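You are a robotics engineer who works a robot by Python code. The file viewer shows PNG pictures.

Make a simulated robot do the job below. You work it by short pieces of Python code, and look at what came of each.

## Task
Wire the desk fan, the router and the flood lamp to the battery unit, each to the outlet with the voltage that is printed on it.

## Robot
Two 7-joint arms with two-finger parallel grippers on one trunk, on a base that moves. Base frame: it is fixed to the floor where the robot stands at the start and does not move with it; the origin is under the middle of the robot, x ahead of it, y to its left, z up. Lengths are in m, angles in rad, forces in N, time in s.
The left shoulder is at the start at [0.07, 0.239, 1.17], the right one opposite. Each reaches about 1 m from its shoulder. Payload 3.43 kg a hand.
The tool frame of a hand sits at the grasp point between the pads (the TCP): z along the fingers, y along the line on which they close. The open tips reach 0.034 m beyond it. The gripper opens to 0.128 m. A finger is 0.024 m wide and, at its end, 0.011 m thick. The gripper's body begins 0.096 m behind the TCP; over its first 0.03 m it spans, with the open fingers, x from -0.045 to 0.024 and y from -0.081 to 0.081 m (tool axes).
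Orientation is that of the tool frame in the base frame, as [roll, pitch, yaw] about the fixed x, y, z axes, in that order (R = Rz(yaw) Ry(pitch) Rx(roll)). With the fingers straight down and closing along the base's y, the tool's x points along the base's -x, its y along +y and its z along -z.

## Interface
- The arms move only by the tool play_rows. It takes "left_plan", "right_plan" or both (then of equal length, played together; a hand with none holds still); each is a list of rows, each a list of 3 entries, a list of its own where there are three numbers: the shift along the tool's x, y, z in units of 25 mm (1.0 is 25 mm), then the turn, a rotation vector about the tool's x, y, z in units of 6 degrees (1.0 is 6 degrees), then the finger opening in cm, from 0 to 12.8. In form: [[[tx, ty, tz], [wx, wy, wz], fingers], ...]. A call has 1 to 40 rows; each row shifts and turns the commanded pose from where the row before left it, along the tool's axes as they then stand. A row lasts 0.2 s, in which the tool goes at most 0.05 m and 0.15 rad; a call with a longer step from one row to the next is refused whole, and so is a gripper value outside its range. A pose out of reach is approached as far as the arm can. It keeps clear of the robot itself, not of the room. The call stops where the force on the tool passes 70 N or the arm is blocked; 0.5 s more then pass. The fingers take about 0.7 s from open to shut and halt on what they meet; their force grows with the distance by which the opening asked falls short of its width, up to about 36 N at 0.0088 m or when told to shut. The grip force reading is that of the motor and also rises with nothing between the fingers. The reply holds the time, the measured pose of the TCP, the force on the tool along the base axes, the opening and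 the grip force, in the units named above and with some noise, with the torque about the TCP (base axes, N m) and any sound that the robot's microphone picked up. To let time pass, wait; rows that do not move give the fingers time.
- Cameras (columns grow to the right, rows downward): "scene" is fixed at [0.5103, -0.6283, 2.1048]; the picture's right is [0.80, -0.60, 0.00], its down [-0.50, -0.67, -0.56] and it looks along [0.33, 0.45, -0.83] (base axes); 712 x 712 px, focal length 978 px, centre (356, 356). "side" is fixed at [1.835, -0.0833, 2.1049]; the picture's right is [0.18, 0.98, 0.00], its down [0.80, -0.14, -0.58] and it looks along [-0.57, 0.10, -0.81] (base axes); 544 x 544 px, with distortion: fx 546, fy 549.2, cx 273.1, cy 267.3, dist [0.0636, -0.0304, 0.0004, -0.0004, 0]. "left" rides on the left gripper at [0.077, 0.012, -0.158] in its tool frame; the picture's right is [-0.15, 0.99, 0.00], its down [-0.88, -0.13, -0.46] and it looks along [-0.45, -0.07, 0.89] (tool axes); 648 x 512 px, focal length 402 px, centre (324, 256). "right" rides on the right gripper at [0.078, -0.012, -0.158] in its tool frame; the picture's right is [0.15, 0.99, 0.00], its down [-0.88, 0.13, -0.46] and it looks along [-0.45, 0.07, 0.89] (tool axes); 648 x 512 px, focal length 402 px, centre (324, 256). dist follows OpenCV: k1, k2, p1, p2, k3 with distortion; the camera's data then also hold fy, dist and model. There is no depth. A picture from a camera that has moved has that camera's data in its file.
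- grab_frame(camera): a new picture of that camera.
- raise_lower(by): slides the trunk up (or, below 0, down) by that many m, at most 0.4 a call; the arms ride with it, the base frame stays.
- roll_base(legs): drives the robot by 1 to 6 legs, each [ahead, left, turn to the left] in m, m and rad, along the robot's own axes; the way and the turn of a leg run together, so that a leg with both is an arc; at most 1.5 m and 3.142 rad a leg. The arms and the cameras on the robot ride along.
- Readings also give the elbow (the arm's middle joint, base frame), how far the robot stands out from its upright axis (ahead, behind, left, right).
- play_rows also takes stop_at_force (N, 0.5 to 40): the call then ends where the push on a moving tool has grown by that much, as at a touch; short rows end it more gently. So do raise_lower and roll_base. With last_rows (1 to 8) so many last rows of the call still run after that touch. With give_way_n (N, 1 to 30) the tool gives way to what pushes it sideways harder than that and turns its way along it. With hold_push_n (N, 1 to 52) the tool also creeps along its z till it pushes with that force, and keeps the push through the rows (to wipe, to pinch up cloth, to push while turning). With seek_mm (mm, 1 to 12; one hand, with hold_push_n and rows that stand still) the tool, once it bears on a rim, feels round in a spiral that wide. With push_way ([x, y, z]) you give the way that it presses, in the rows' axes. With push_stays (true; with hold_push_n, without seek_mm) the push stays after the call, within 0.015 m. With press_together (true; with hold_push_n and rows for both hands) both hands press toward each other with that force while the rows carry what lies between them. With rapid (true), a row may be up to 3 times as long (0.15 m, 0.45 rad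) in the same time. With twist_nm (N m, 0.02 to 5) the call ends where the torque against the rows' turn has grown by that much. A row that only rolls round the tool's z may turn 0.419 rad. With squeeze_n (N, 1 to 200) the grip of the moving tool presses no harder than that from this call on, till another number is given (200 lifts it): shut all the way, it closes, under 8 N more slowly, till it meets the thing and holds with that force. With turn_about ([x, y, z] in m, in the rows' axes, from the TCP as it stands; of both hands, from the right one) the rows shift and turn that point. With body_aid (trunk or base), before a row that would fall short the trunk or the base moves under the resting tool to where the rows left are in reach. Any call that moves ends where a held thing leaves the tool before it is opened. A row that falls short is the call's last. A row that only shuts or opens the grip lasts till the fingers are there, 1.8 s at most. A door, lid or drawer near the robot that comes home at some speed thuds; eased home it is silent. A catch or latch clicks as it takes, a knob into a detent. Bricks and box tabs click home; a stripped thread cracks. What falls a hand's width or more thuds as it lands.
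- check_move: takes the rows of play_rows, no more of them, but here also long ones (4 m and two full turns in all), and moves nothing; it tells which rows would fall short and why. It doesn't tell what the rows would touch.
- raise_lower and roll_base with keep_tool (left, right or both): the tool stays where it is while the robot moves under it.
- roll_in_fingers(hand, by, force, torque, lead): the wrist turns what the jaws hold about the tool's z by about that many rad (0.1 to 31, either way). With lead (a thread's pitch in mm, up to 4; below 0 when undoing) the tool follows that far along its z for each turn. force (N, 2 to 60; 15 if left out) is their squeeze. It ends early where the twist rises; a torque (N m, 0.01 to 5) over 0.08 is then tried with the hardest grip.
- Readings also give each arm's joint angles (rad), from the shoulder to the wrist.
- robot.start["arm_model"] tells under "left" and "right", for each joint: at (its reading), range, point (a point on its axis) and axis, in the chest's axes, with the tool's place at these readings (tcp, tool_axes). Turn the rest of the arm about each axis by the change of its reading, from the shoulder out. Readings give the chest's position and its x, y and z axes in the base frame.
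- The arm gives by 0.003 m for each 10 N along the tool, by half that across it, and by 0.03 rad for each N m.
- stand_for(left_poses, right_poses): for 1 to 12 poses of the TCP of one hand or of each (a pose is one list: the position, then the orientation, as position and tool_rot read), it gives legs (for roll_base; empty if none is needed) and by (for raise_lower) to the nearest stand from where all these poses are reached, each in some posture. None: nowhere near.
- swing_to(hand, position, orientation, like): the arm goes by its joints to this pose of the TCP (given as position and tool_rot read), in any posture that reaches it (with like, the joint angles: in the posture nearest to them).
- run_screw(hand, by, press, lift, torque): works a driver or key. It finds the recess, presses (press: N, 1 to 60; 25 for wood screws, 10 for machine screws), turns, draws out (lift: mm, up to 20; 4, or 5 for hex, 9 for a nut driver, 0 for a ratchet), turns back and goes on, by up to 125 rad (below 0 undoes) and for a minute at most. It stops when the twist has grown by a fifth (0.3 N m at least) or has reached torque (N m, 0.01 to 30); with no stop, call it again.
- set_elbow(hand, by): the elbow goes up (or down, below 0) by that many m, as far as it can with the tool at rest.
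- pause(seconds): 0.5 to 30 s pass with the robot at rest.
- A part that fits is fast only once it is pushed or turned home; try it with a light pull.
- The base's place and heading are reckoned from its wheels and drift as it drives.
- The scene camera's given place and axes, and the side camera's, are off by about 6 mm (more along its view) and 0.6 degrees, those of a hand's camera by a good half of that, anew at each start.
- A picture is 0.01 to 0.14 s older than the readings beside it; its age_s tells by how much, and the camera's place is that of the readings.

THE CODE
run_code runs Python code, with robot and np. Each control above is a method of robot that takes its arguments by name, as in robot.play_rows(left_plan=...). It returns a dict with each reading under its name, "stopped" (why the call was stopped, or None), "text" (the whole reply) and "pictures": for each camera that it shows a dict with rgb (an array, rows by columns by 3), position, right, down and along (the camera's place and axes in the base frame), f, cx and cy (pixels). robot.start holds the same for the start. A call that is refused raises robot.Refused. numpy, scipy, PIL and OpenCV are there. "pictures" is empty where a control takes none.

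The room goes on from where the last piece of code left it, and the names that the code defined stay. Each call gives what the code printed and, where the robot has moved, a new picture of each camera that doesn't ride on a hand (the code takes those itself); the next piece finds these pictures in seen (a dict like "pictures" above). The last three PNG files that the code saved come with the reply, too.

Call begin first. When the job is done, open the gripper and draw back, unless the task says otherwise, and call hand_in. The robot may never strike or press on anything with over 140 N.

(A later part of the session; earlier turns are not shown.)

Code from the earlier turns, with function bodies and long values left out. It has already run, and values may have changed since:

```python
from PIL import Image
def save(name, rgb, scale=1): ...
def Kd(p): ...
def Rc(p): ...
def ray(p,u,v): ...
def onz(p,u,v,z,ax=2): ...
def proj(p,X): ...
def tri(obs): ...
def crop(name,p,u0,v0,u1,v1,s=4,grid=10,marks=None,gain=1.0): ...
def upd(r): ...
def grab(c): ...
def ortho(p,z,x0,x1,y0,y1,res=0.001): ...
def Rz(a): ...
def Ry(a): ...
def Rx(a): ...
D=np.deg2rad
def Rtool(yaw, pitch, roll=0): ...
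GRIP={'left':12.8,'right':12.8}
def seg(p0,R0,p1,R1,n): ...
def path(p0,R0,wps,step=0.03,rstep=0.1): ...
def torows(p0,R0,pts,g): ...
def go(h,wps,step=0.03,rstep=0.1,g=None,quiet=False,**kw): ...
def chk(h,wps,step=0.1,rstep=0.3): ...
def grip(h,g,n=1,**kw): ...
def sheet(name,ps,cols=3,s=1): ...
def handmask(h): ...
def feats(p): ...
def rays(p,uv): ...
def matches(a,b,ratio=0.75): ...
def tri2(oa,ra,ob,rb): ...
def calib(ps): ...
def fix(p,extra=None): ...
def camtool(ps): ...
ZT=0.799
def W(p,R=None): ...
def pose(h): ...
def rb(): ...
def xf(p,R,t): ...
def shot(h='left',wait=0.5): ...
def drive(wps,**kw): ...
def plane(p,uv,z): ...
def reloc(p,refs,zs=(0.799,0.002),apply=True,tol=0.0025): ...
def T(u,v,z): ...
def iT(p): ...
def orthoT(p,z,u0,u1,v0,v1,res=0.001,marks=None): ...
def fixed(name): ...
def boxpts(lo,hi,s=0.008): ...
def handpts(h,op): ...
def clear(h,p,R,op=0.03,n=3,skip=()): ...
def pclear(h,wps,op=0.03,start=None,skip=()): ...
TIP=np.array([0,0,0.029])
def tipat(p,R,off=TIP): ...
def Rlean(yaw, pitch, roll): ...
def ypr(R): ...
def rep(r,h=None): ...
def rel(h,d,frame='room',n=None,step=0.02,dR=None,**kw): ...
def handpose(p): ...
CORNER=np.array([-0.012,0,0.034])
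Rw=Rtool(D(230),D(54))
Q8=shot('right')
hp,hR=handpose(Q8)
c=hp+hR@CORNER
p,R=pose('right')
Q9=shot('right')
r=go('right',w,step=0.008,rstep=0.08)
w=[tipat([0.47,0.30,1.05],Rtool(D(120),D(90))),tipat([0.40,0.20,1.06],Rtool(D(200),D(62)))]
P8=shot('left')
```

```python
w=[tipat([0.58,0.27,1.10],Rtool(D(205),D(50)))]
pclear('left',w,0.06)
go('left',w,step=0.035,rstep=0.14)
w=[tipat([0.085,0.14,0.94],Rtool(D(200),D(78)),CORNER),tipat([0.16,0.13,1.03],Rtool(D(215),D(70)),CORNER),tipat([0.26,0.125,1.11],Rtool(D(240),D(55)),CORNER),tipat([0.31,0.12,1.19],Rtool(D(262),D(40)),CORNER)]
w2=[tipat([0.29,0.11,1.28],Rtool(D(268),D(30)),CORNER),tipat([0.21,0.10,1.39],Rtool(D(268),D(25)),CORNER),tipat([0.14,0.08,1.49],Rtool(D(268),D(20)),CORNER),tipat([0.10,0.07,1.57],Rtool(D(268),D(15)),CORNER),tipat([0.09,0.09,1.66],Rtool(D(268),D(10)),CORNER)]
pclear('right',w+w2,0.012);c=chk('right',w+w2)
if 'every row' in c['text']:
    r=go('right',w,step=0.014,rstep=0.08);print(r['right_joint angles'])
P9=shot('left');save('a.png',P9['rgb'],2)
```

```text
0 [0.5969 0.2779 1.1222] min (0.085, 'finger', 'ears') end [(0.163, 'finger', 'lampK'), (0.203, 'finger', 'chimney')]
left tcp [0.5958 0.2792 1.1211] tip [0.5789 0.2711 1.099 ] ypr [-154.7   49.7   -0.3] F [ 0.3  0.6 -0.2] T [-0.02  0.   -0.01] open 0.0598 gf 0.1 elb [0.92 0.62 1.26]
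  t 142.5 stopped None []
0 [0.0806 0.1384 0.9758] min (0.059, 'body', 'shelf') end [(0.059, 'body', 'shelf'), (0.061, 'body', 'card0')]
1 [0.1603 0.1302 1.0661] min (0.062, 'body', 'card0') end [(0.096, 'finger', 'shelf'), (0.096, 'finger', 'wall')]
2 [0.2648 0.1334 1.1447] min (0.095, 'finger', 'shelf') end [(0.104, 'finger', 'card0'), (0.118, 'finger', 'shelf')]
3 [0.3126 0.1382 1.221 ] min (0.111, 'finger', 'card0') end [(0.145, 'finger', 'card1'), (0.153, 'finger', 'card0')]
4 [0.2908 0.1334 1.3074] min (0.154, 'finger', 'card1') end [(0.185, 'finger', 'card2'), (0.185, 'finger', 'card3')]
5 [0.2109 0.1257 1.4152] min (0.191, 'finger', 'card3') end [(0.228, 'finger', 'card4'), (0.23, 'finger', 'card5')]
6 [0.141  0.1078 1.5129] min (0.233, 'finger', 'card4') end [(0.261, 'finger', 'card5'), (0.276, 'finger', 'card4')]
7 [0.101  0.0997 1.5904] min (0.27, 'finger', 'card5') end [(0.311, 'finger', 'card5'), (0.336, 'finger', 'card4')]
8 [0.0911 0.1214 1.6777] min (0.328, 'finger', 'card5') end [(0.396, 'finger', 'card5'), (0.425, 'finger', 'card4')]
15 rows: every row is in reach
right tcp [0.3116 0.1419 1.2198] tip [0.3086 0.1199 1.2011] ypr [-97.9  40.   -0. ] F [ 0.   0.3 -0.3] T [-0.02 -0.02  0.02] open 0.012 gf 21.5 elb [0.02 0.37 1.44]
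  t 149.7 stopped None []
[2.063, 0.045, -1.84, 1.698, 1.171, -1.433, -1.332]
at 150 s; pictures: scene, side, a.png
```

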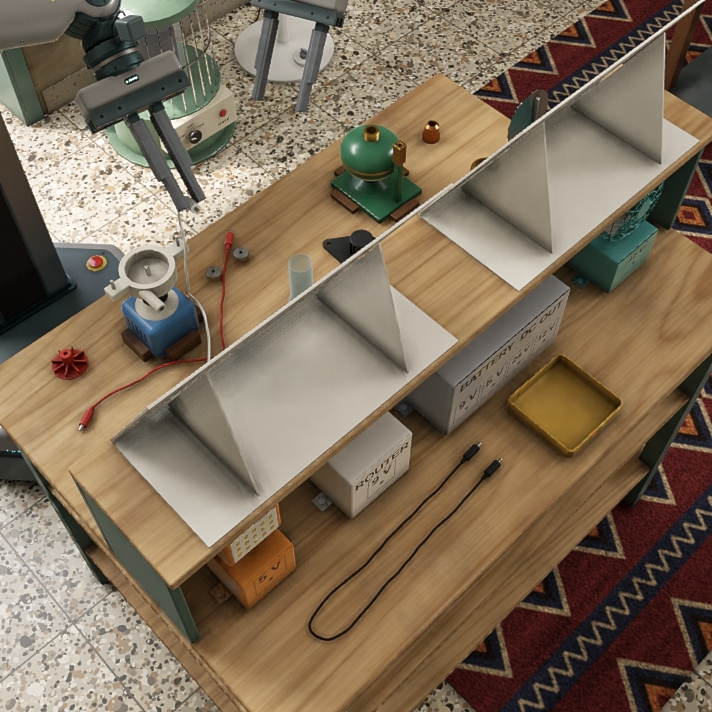

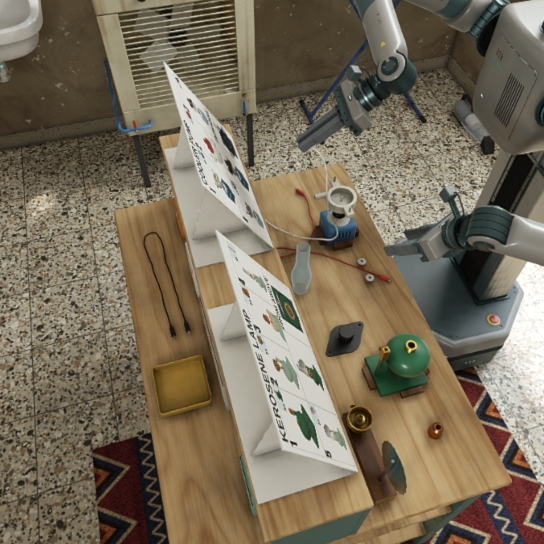

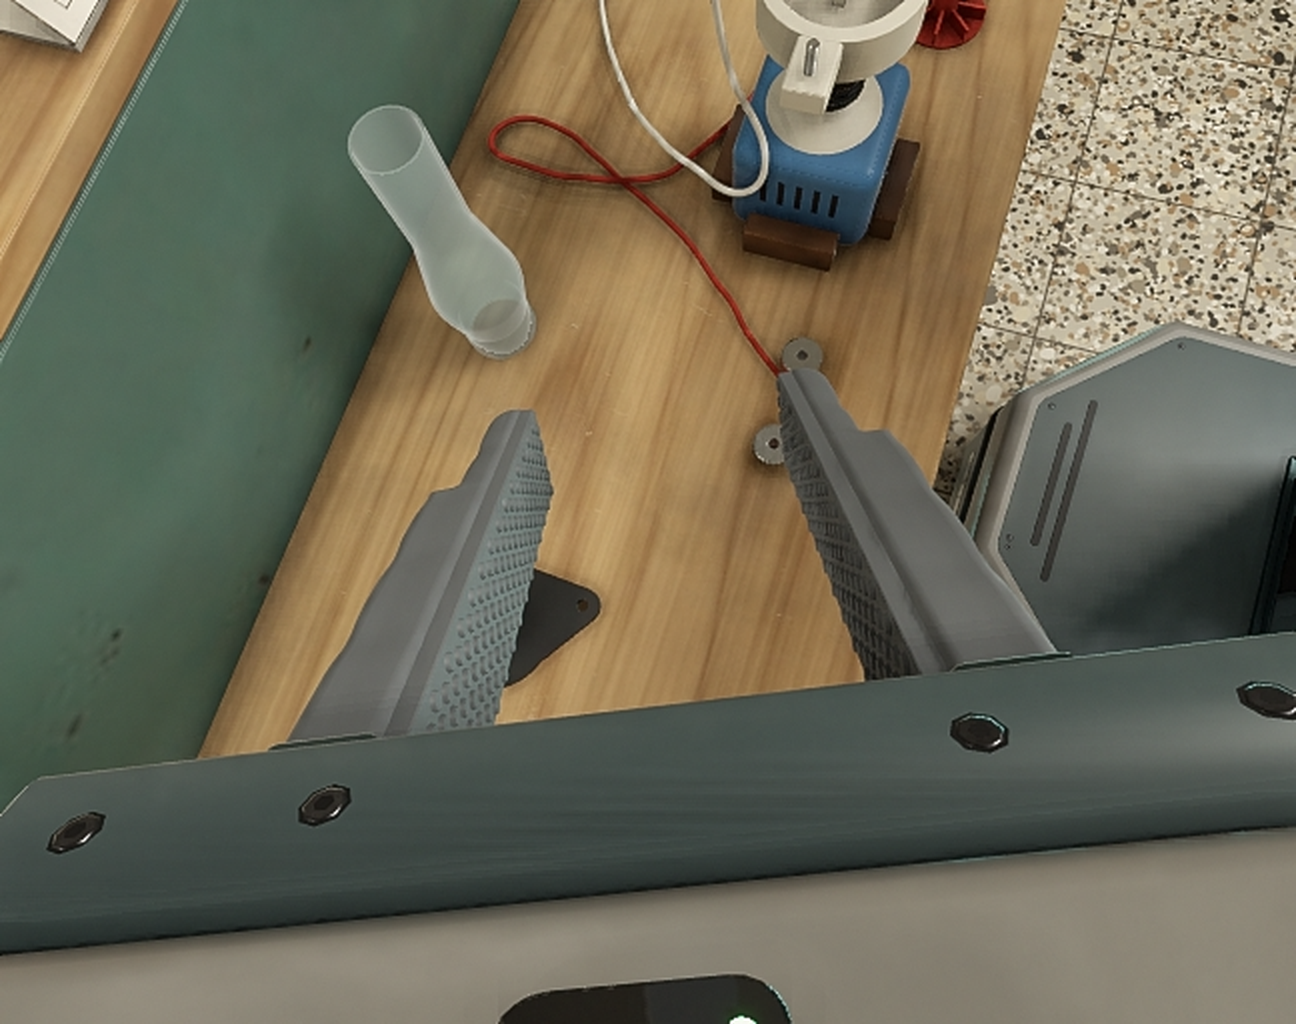

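```python
w2=[tipat([0.30,0.075,1.24],Rtool(D(262),D(35)),CORNER),tipat([0.27,0.06,1.31],Rtool(D(262),D(28)),CORNER),tipat([0.20,0.06,1.40],Rtool(D(262),D(22)),CORNER)]
pclear('right',w2,0.012)
r=go('right',w2,step=0.014,rstep=0.08)
go('left',[tipat([0.56,0.26,1.10],Rtool(D(205),D(30)))],step=0.035,rstep=0.14)
P9=shot('left');save('a.png',P9['rgb'],2)
```

```text
0 [0.3029 0.0958 1.2693] min (0.132, 'finger', 'card2') end [(0.132, 'finger', 'card2'), (0.137, 'finger', 'card3')]
1 [0.2734 0.0841 1.3366] min (0.138, 'finger', 'card3') end [(0.153, 'finger', 'card3'), (0.155, 'finger', 'card4')]
2 [0.2038 0.0868 1.4239] min (0.161, 'finger', 'card4') end [(0.197, 'finger', 'card5'), (0.198, 'finger', 'card4')]
right tcp [0.205  0.086  1.4239] tip [0.2012 0.0594 1.4131] ypr [-98.1  21.8   0.1] F [-0.3  0.2 -0.7] T [0.   0.02 0.01] open 0.012 gf 21.3 elb [-0.07  0.43  1.52]
  t 154.6 stopped None []
left tcp [0.583  0.2705 1.1139] tip [0.5603 0.2599 1.0993] ypr [-155.    30.1    0. ] F [-0.  -0.1 -0.1] T [0.01 0.01 0.  ] open 0.0598 gf 0.0 elb [0.92 0.65 1.25]
  t 156.7 stopped None []
at 157 s; pictures: scene, side, a.png
```

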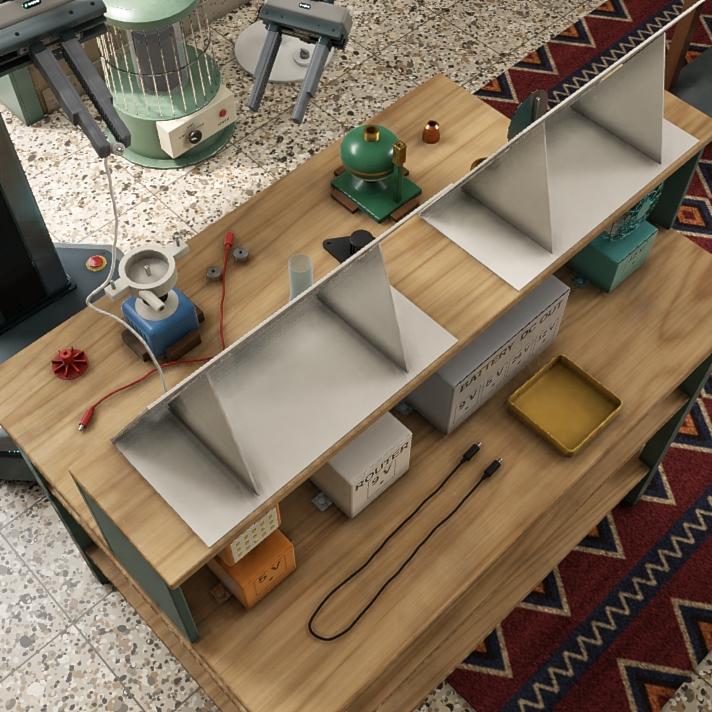

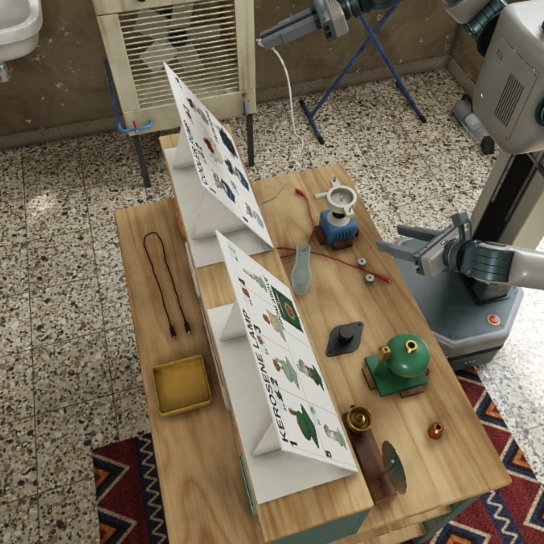

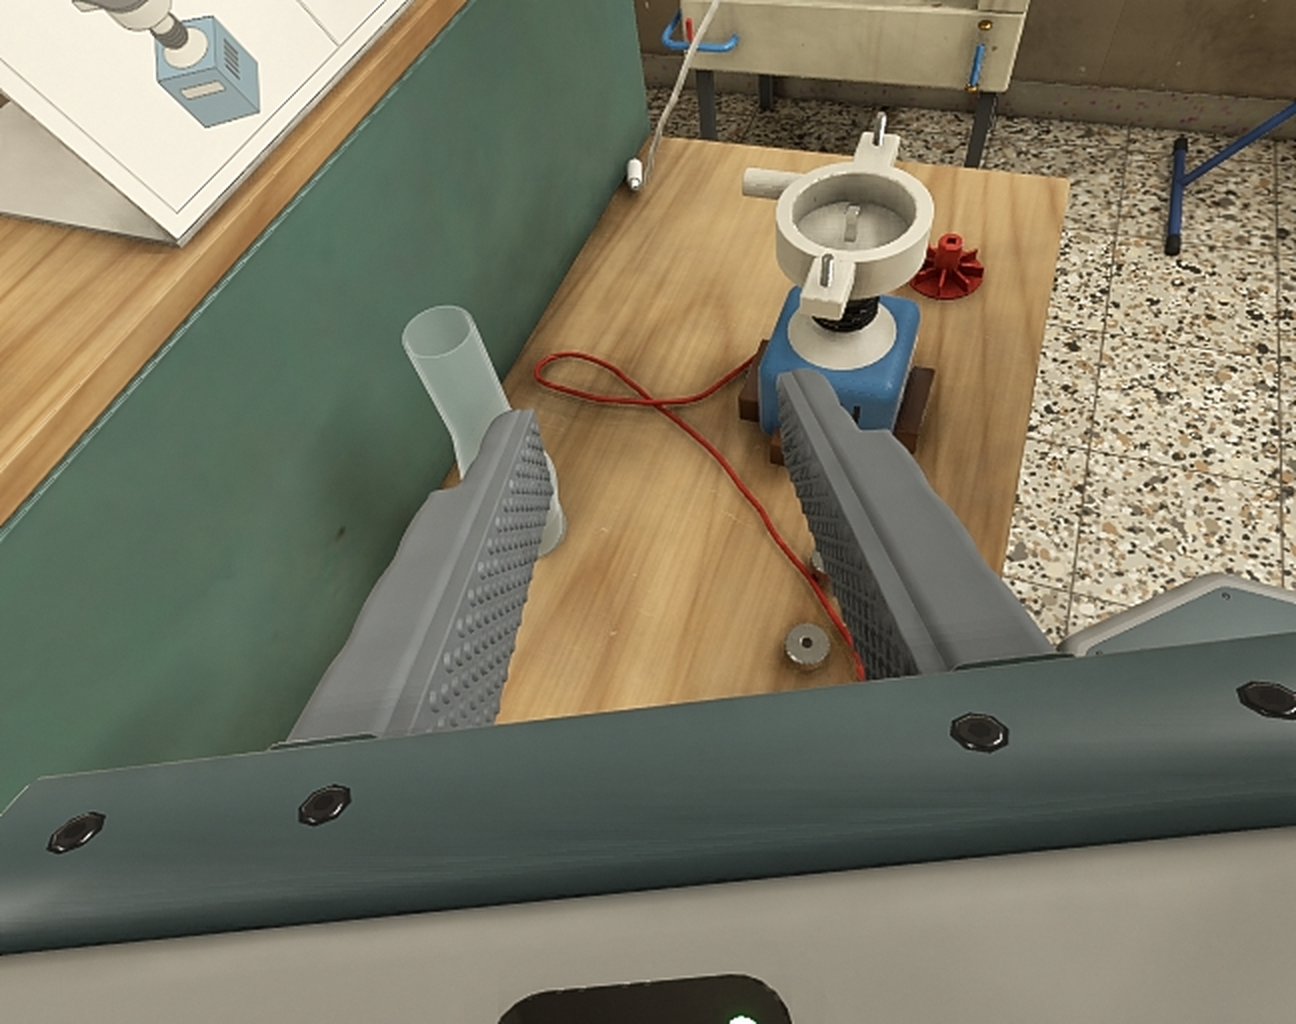

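```python
w2=[tipat([0.13,0.06,1.49],Rtool(D(262),D(18)),CORNER),tipat([0.10,0.07,1.57],Rtool(D(262),D(15)),CORNER),tipat([0.08,0.10,1.67],Rtool(D(262),D(12)),CORNER)]
r=go('right',w2,step=0.012,rstep=0.08);print(r['right_joint angles'])
upd(robot.pause(seconds=2))
P9=shot('left');save('a.png',P9['rgb'],2)
```

```text
right tcp [0.0841 0.1292 1.6896] tip [0.0802 0.1012 1.6836] ypr [-98.1  12.   -0. ] F [ 0.5  0.1 -0.2] T [0.   0.03 0.  ] open 0.012 gf 21.5 elb [-0.12  0.52  1.59]
  t 163.8 stopped None []
[2.543, 0.386, -1.735, 1.347, 1.218, -1.295, -2.061]
at 168 s; pictures: scene, side, a.png
```

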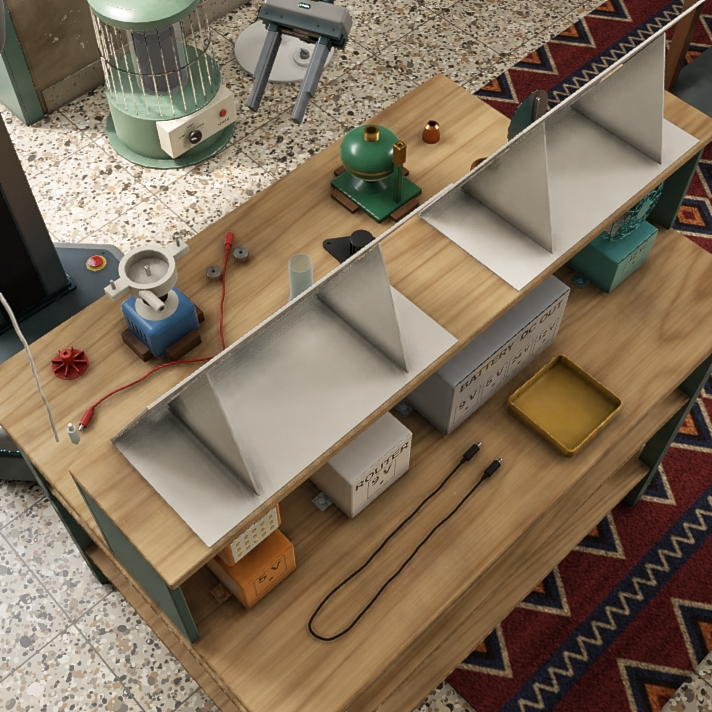

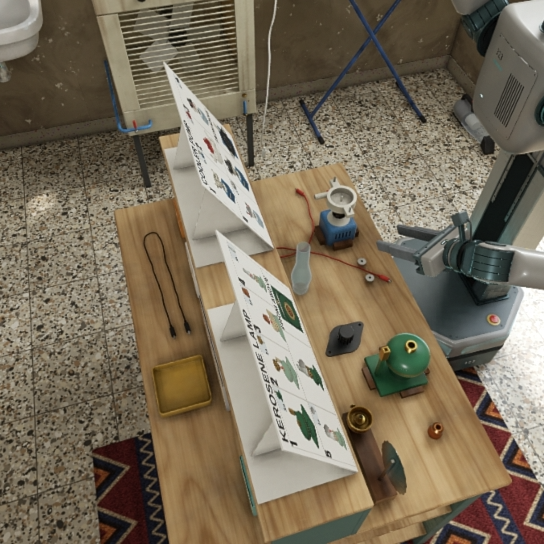

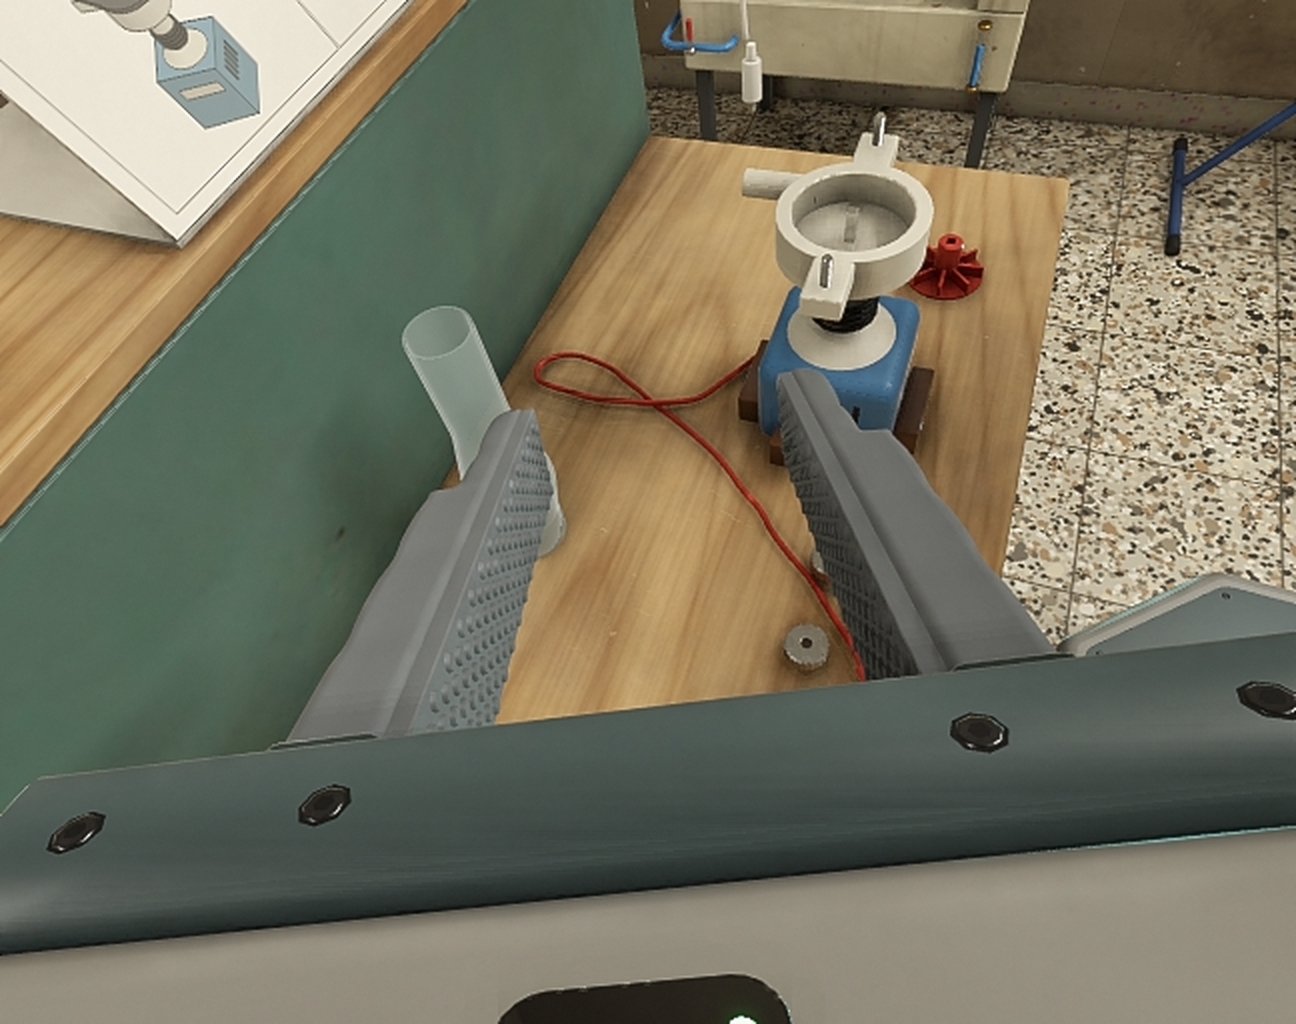

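```python
ims=[crop(None,seen['scene'],30,390,110,470,6,0),crop(None,P9,340,0,420,80,6,0)]
for i in range(2):
    upd(robot.pause(seconds=1.0))
    ims+=[crop(None,grab('scene'),30,390,110,470,6,0),crop(None,grab('left'),340,0,420,80,6,0)]
def tile(name,ims,cols=3):
    w=max(i.width for i in ims);h=max(i.height for i in ims);rows=(len(ims)+cols-1)//cols
    im=Image.new('RGB',(w*cols,h*rows))
    for k,i in enumerate(ims): im.paste(i,((k%cols)*w,(k//cols)*h))
    im.save(name)
tile('a.png',ims[0::2]+ims[1::2])
```

```text
at 175 s; pictures: scene, side, a.png
```

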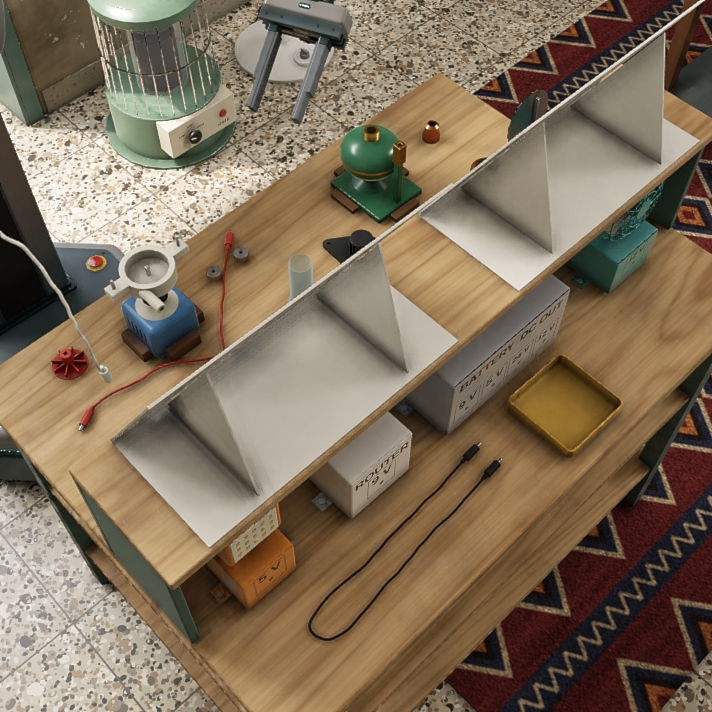

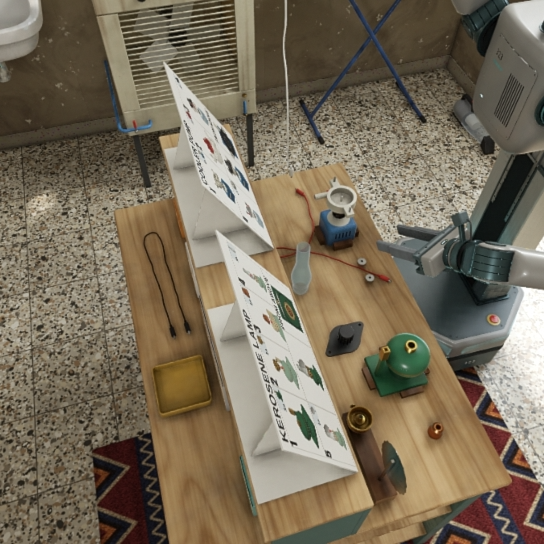

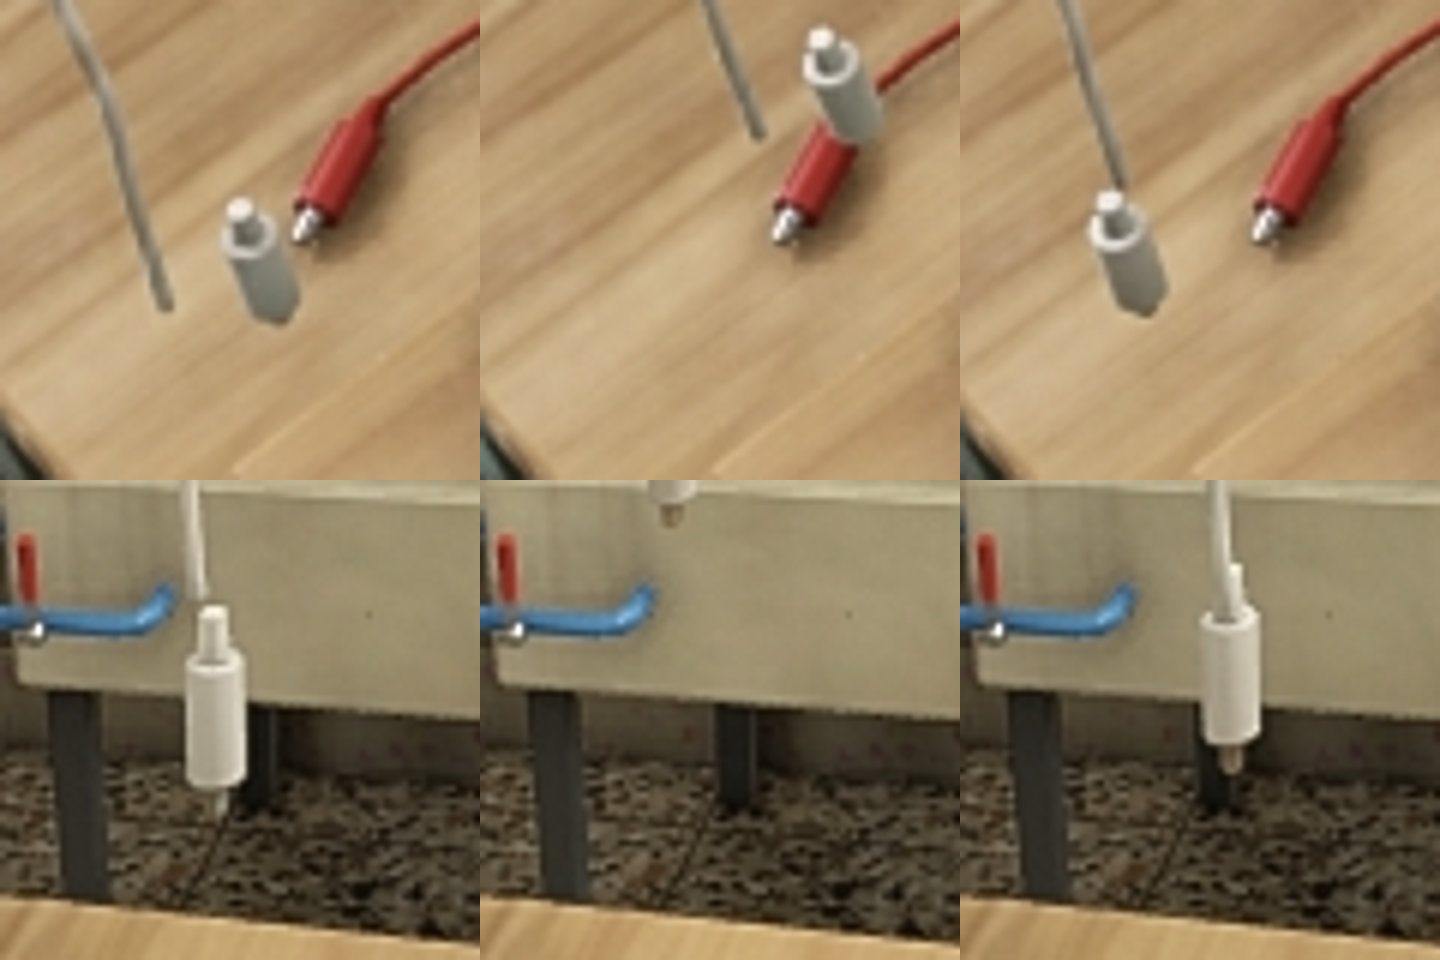

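```python
def glide(h,p1,R1=None,n=18,**kw):
    p0,R0=pose(h); rows=torows(p0,R0,seg(p0,R0,np.array(p1,float),R0 if R1 is None else R1,n),GRIP[h])
    r=upd(robot.play_rows(**{h+'_plan':rows},**kw));rep(r,h);return r
pr,Rr=tipat([-0.20,0.17,1.60],Rtool(D(255),D(15)),CORNER)
chk('right',[(pr,Rr)])
r=glide('right',pr,Rr,18);print(r['right_joint angles'])
w=[tipat([0.54,0.31,1.08],Rtool(D(170),D(80))),tipat([0.50,0.34,1.04],Rtool(D(100),D(90))),tipat([0.489,0.328,0.95],Rtool(D(43),D(90))),tipat([0.489,0.328,0.85],Rtool(D(43),D(90)))]
pclear('left',w,0.026)
go('left',w,step=0.035,rstep=0.14,g=2.6)
P10=shot('left');save('a.png',P10['rgb'],1.5)
ortho(P10,ZT+0.006,0.40,0.60,0.22,0.38,0.0002).save('b.png')
hp,hR=handpose(P10);print(hp+hR@TIP,ypr(hR))
```

```text
3 rows: every row is in reach
right tcp [-0.1921  0.2012  1.6184] tip [-0.1995  0.1742  1.6108] ypr [-105.3   15.1    0.2] F [-0.6  0.3  0.3] T [-0.05 -0.03  0.  ] open 0.012 gf 22.0 elb [-0.31  0.61  1.48]
  t 183.6 stopped None []
[2.602, 0.932, -1.78, 1.663, 1.197, -1.333, -2.251]
0 [0.545  0.3091 1.1086] min (0.179, 'finger', 'lampK') end [(0.179, 'finger', 'lampK'), (0.187, 'finger', 'ears')]
1 [0.5   0.34  1.069] min (0.137, 'finger', 'ears') end [(0.137, 'finger', 'ears'), (0.166, 'finger', 'bowl')]
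2 [0.489 0.328 0.979] min (0.117, 'finger', 'ears') end [(0.119, 'finger', 'ears'), (0.125, 'finger', 'pumpbase')]
3 [0.489 0.328 0.879] min (0.034, 'finger', 'nut2') end [(0.034, 'finger', 'nut2'), (0.061, 'finger', 'nut1')]
left tcp [0.4928 0.329  0.8799] tip [0.4929 0.329  0.8509] ypr [43.2 89.8  0.1] F [ 1.   0.5 -0.7] T [-0.   -0.03  0.01] open 0.0263 gf 0.0 elb [0.8  0.43 1.21]
  t 191.4 stopped None []
[0.4894 0.3277 0.8508] [43.2 89.9  0.2]
at 192 s; pictures: scene, side, a.png, b.png
```

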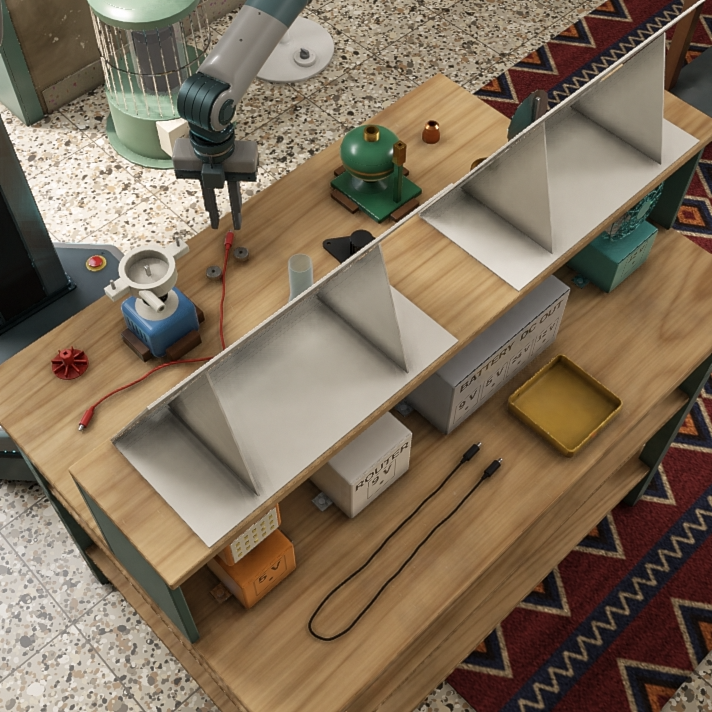

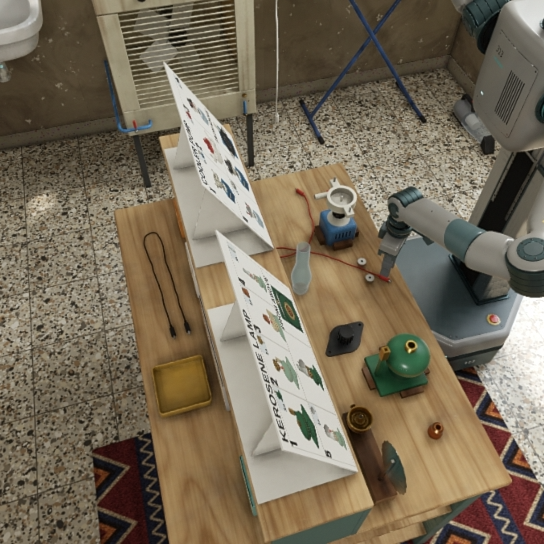

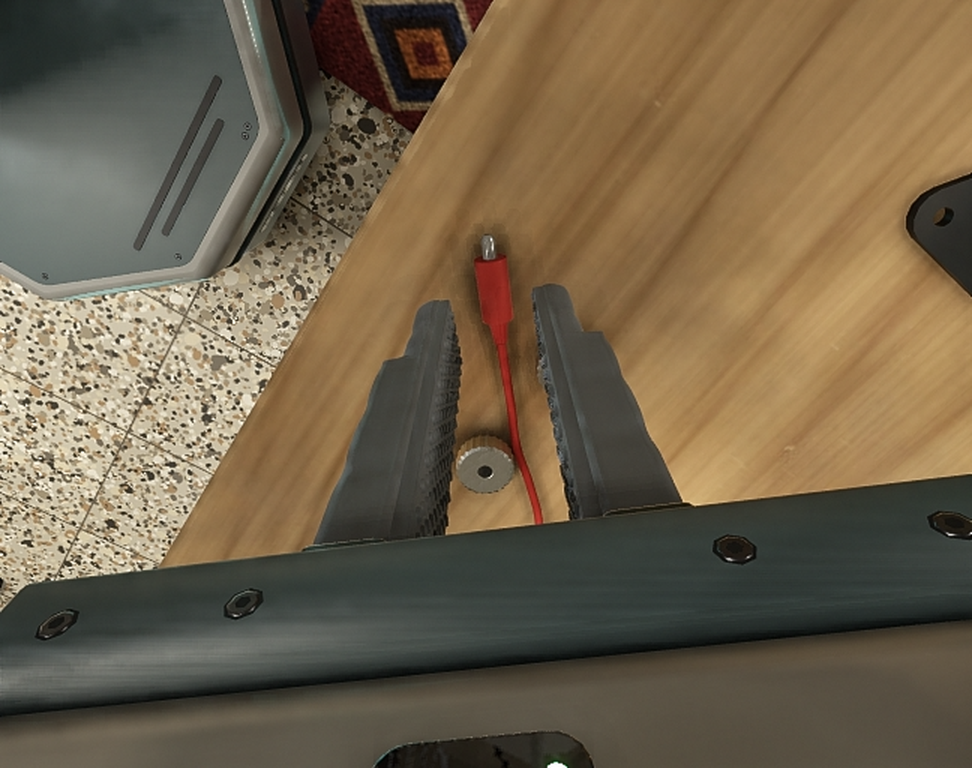

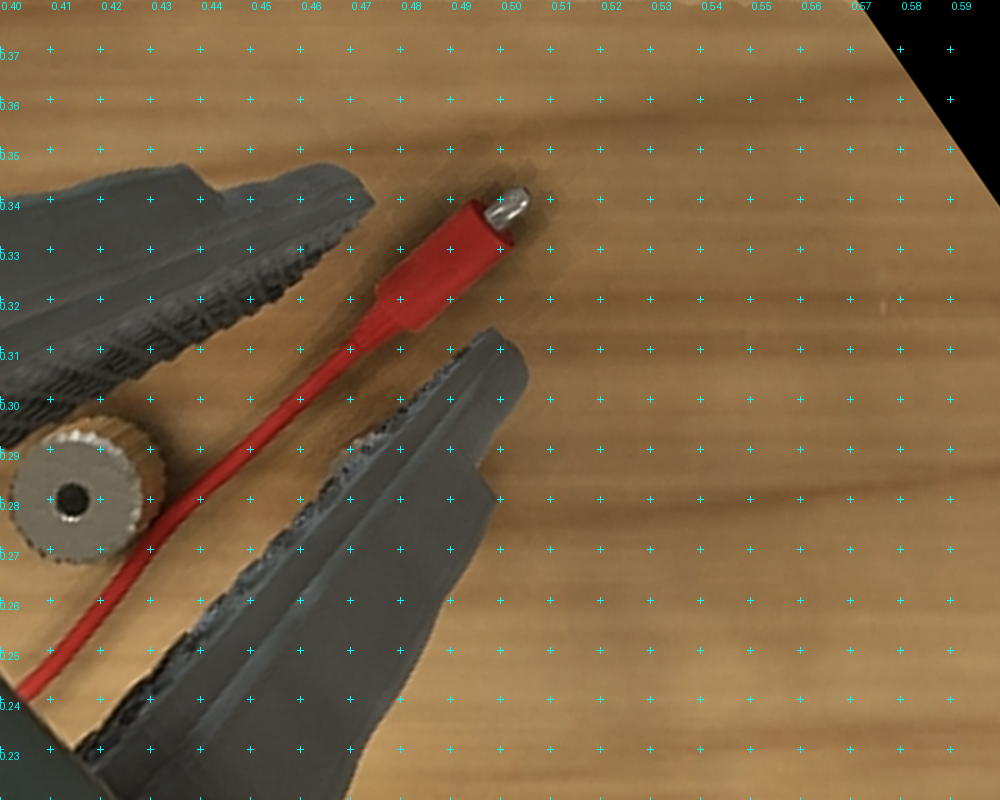

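```python
c=hp+hR@TIP
rel('left',[0.4905-c[0],0.328-c[1],0.816-c[2]],step=0.012)
r=rel('left',[0,0,-0.02],step=0.002,stop_at_force=3)
rel('left',[0,0,0.001],quiet=True)
r=grip('left',0.0,squeeze_n=25)
if 0.009<r['left_opening']<0.014:
    w=[tipat([0.489,0.324,0.835],Rtool(D(43),D(90))),tipat([0.475,0.28,0.89],Rtool(D(48),D(90))),tipat([0.44,0.21,0.96],Rtool(D(75),D(90))),tipat([0.37,0.15,1.03],Rtool(D(130),D(88))),tipat([0.31,0.12,1.08],Rtool(D(180),D(80)))]
    pclear('left',w,0.012)
    go('left',w,step=0.012,rstep=0.1)
P11=shot('left');save('a.png',P11['rgb'],1.5)
crop('b.png',grab('side'),220,150,420,320,6,0)
```

```text
left tcp [0.4908 0.3294 0.8437] tip [0.4909 0.3295 0.8147] ypr [43.2 89.8  0.1] F [0.2 0.8 0.4] T [-0.02  0.01  0.02] open 0.0263 gf 0.2 elb [0.8  0.43 1.19]
  t 193.0 stopped None []
left tcp [0.4902 0.3281 0.8348] tip [0.4903 0.3281 0.8058] ypr [43.2 89.8  0.1] F [-0.2  0.6  0.4] T [-0.02  0.   -0.02] open 0.0263 gf 0.1 elb [0.8  0.43 1.19]
  t 195.2 stopped stopped in row 8 (left hand): the force on the tool changed by as much as was asked; the commanded pose now lies on the row's line, as far along as the tool got ["stopped in row 8 (left hand): the force on the tool changed by as much as was asked; the commanded pose now lies on the row's line, as far along as the tool got"]
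left tcp [0.4901 0.3282 0.8346] tip [0.4902 0.3283 0.8056] ypr [42.8 89.9 -0.1] F [0.5 0.  0.8] T [ 0.03 -0.    0.01] open 0.0117 gf 23.3 elb [0.8  0.43 1.19]
  t 196.4 stopped None []
0 [0.489 0.324 0.864] min (0.008, 'finger', 'nut2') end [(0.019, 'finger', 'nut2'), (0.052, 'finger', 'nut1')]
1 [0.475 0.28  0.919] min (0.032, 'finger', 'nut2') end [(0.049, 'body', 'ears'), (0.073, 'finger', 'nut2')]
2 [0.44  0.21  0.989] min (0.048, 'body', 'ears') end [(0.058, 'finger', 'ears'), (0.076, 'finger', 'chimney')]
3 [0.3707 0.1492 1.059 ] min (0.054, 'finger', 'ears') end [(0.071, 'finger', 'chimney'), (0.085, 'finger', 'ears')]
4 [0.315  0.12   1.1086] min (0.074, 'body', 'card1') end [(0.085, 'body', 'card1'), (0.089, 'body', 'card2')]
left tcp [0.3162 0.1213 1.1096] tip [0.3111 0.1212 1.0811] ypr [179.8  79.9  -0.2] F [ 0.2 -0.  -0.2] T [-0.   -0.01  0.01] open 0.0117 gf 23.5 elb [0.63 0.33 1.32]
  t 204.3 stopped None []
at 205 s; pictures: scene, side, a.png, b.png
```

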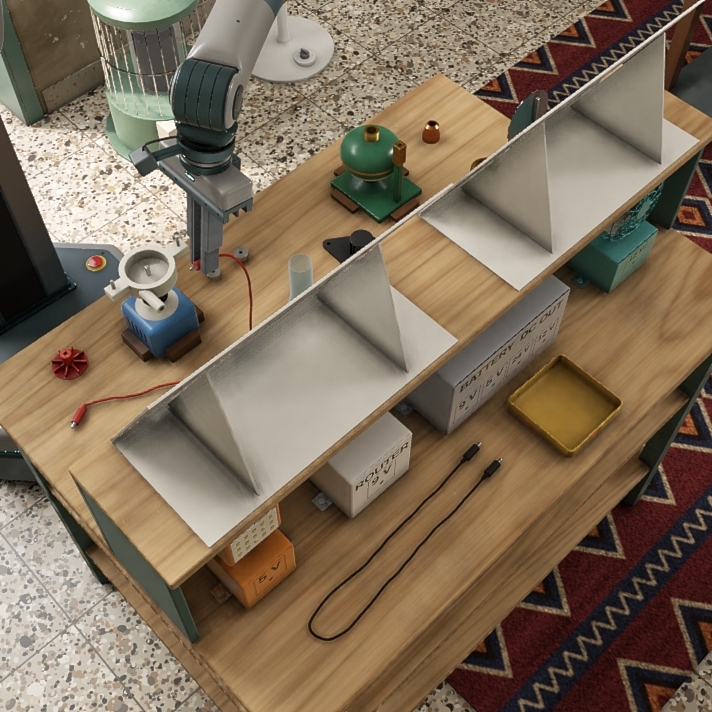

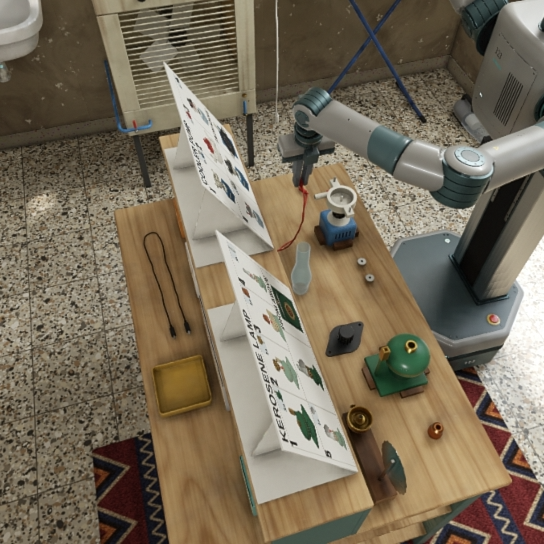

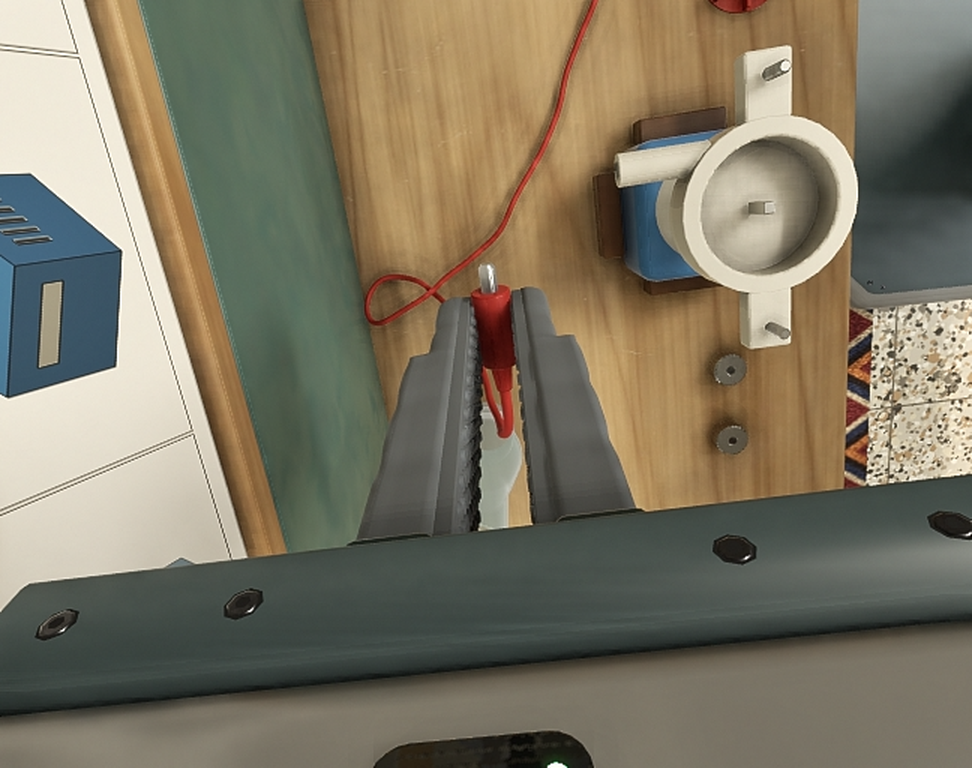

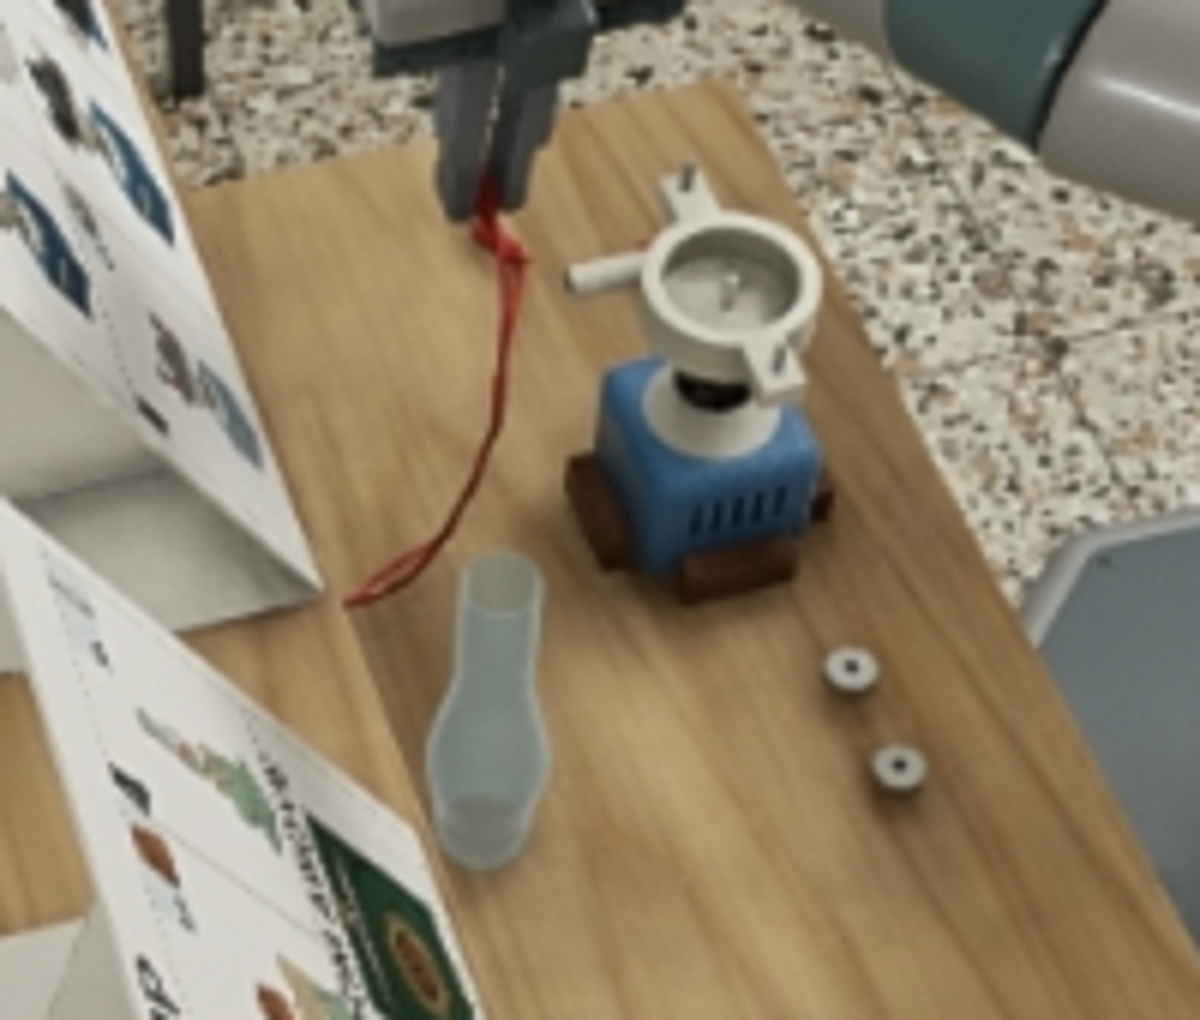

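```python
w=[tipat([0.25,0.10,1.14],Rtool(D(205),D(65))),tipat([0.21,0.09,1.22],Rtool(D(235),D(50))),tipat([0.19,0.09,1.31],Rtool(D(250),D(40)))]
w2=[tipat([0.16,0.10,1.42],Rtool(D(255),D(30))),tipat([0.13,0.12,1.52],Rtool(D(255),D(22))),tipat([0.11,0.14,1.60],Rtool(D(255),D(15))),tipat([0.11,0.14,1.65],Rtool(D(255),D(15)))]
pclear('left',w,0.012);c=chk('left',w+w2)
go('left',w,step=0.012,rstep=0.08)
P12=shot('left');save('a.png',P12['rgb'],1.5)
tile('b.png',[crop(None,grab('side'),220,90,380,290,4,0),crop(None,grab('scene'),40,220,270,460,4,0)],2)
```

```text
0 [0.2611 0.1052 1.1663] min (0.091, 'finger', 'card0') end [(0.093, 'finger', 'card0'), (0.104, 'finger', 'card1')]
1 [0.2207 0.1053 1.2422] min (0.101, 'finger', 'card0') end [(0.126, 'finger', 'card2'), (0.127, 'finger', 'card1')]
2 [0.1976 0.1109 1.3286] min (0.133, 'finger', 'card2') end [(0.17, 'finger', 'card3'), (0.177, 'finger', 'card4')]
12 rows: every row is in reach
left tcp [0.1942 0.1078 1.3276] tip [0.1866 0.0869 1.3089] ypr [-110.1   40.1   -0.1] F [-1.  -0.6 -0.3] T [-0.02 -0.01 -0.03] open 0.0117 gf 23.0 elb [0.6  0.37 1.45]
  t 210.3 stopped None []
at 211 s; pictures: scene, side, a.png, b.png
```

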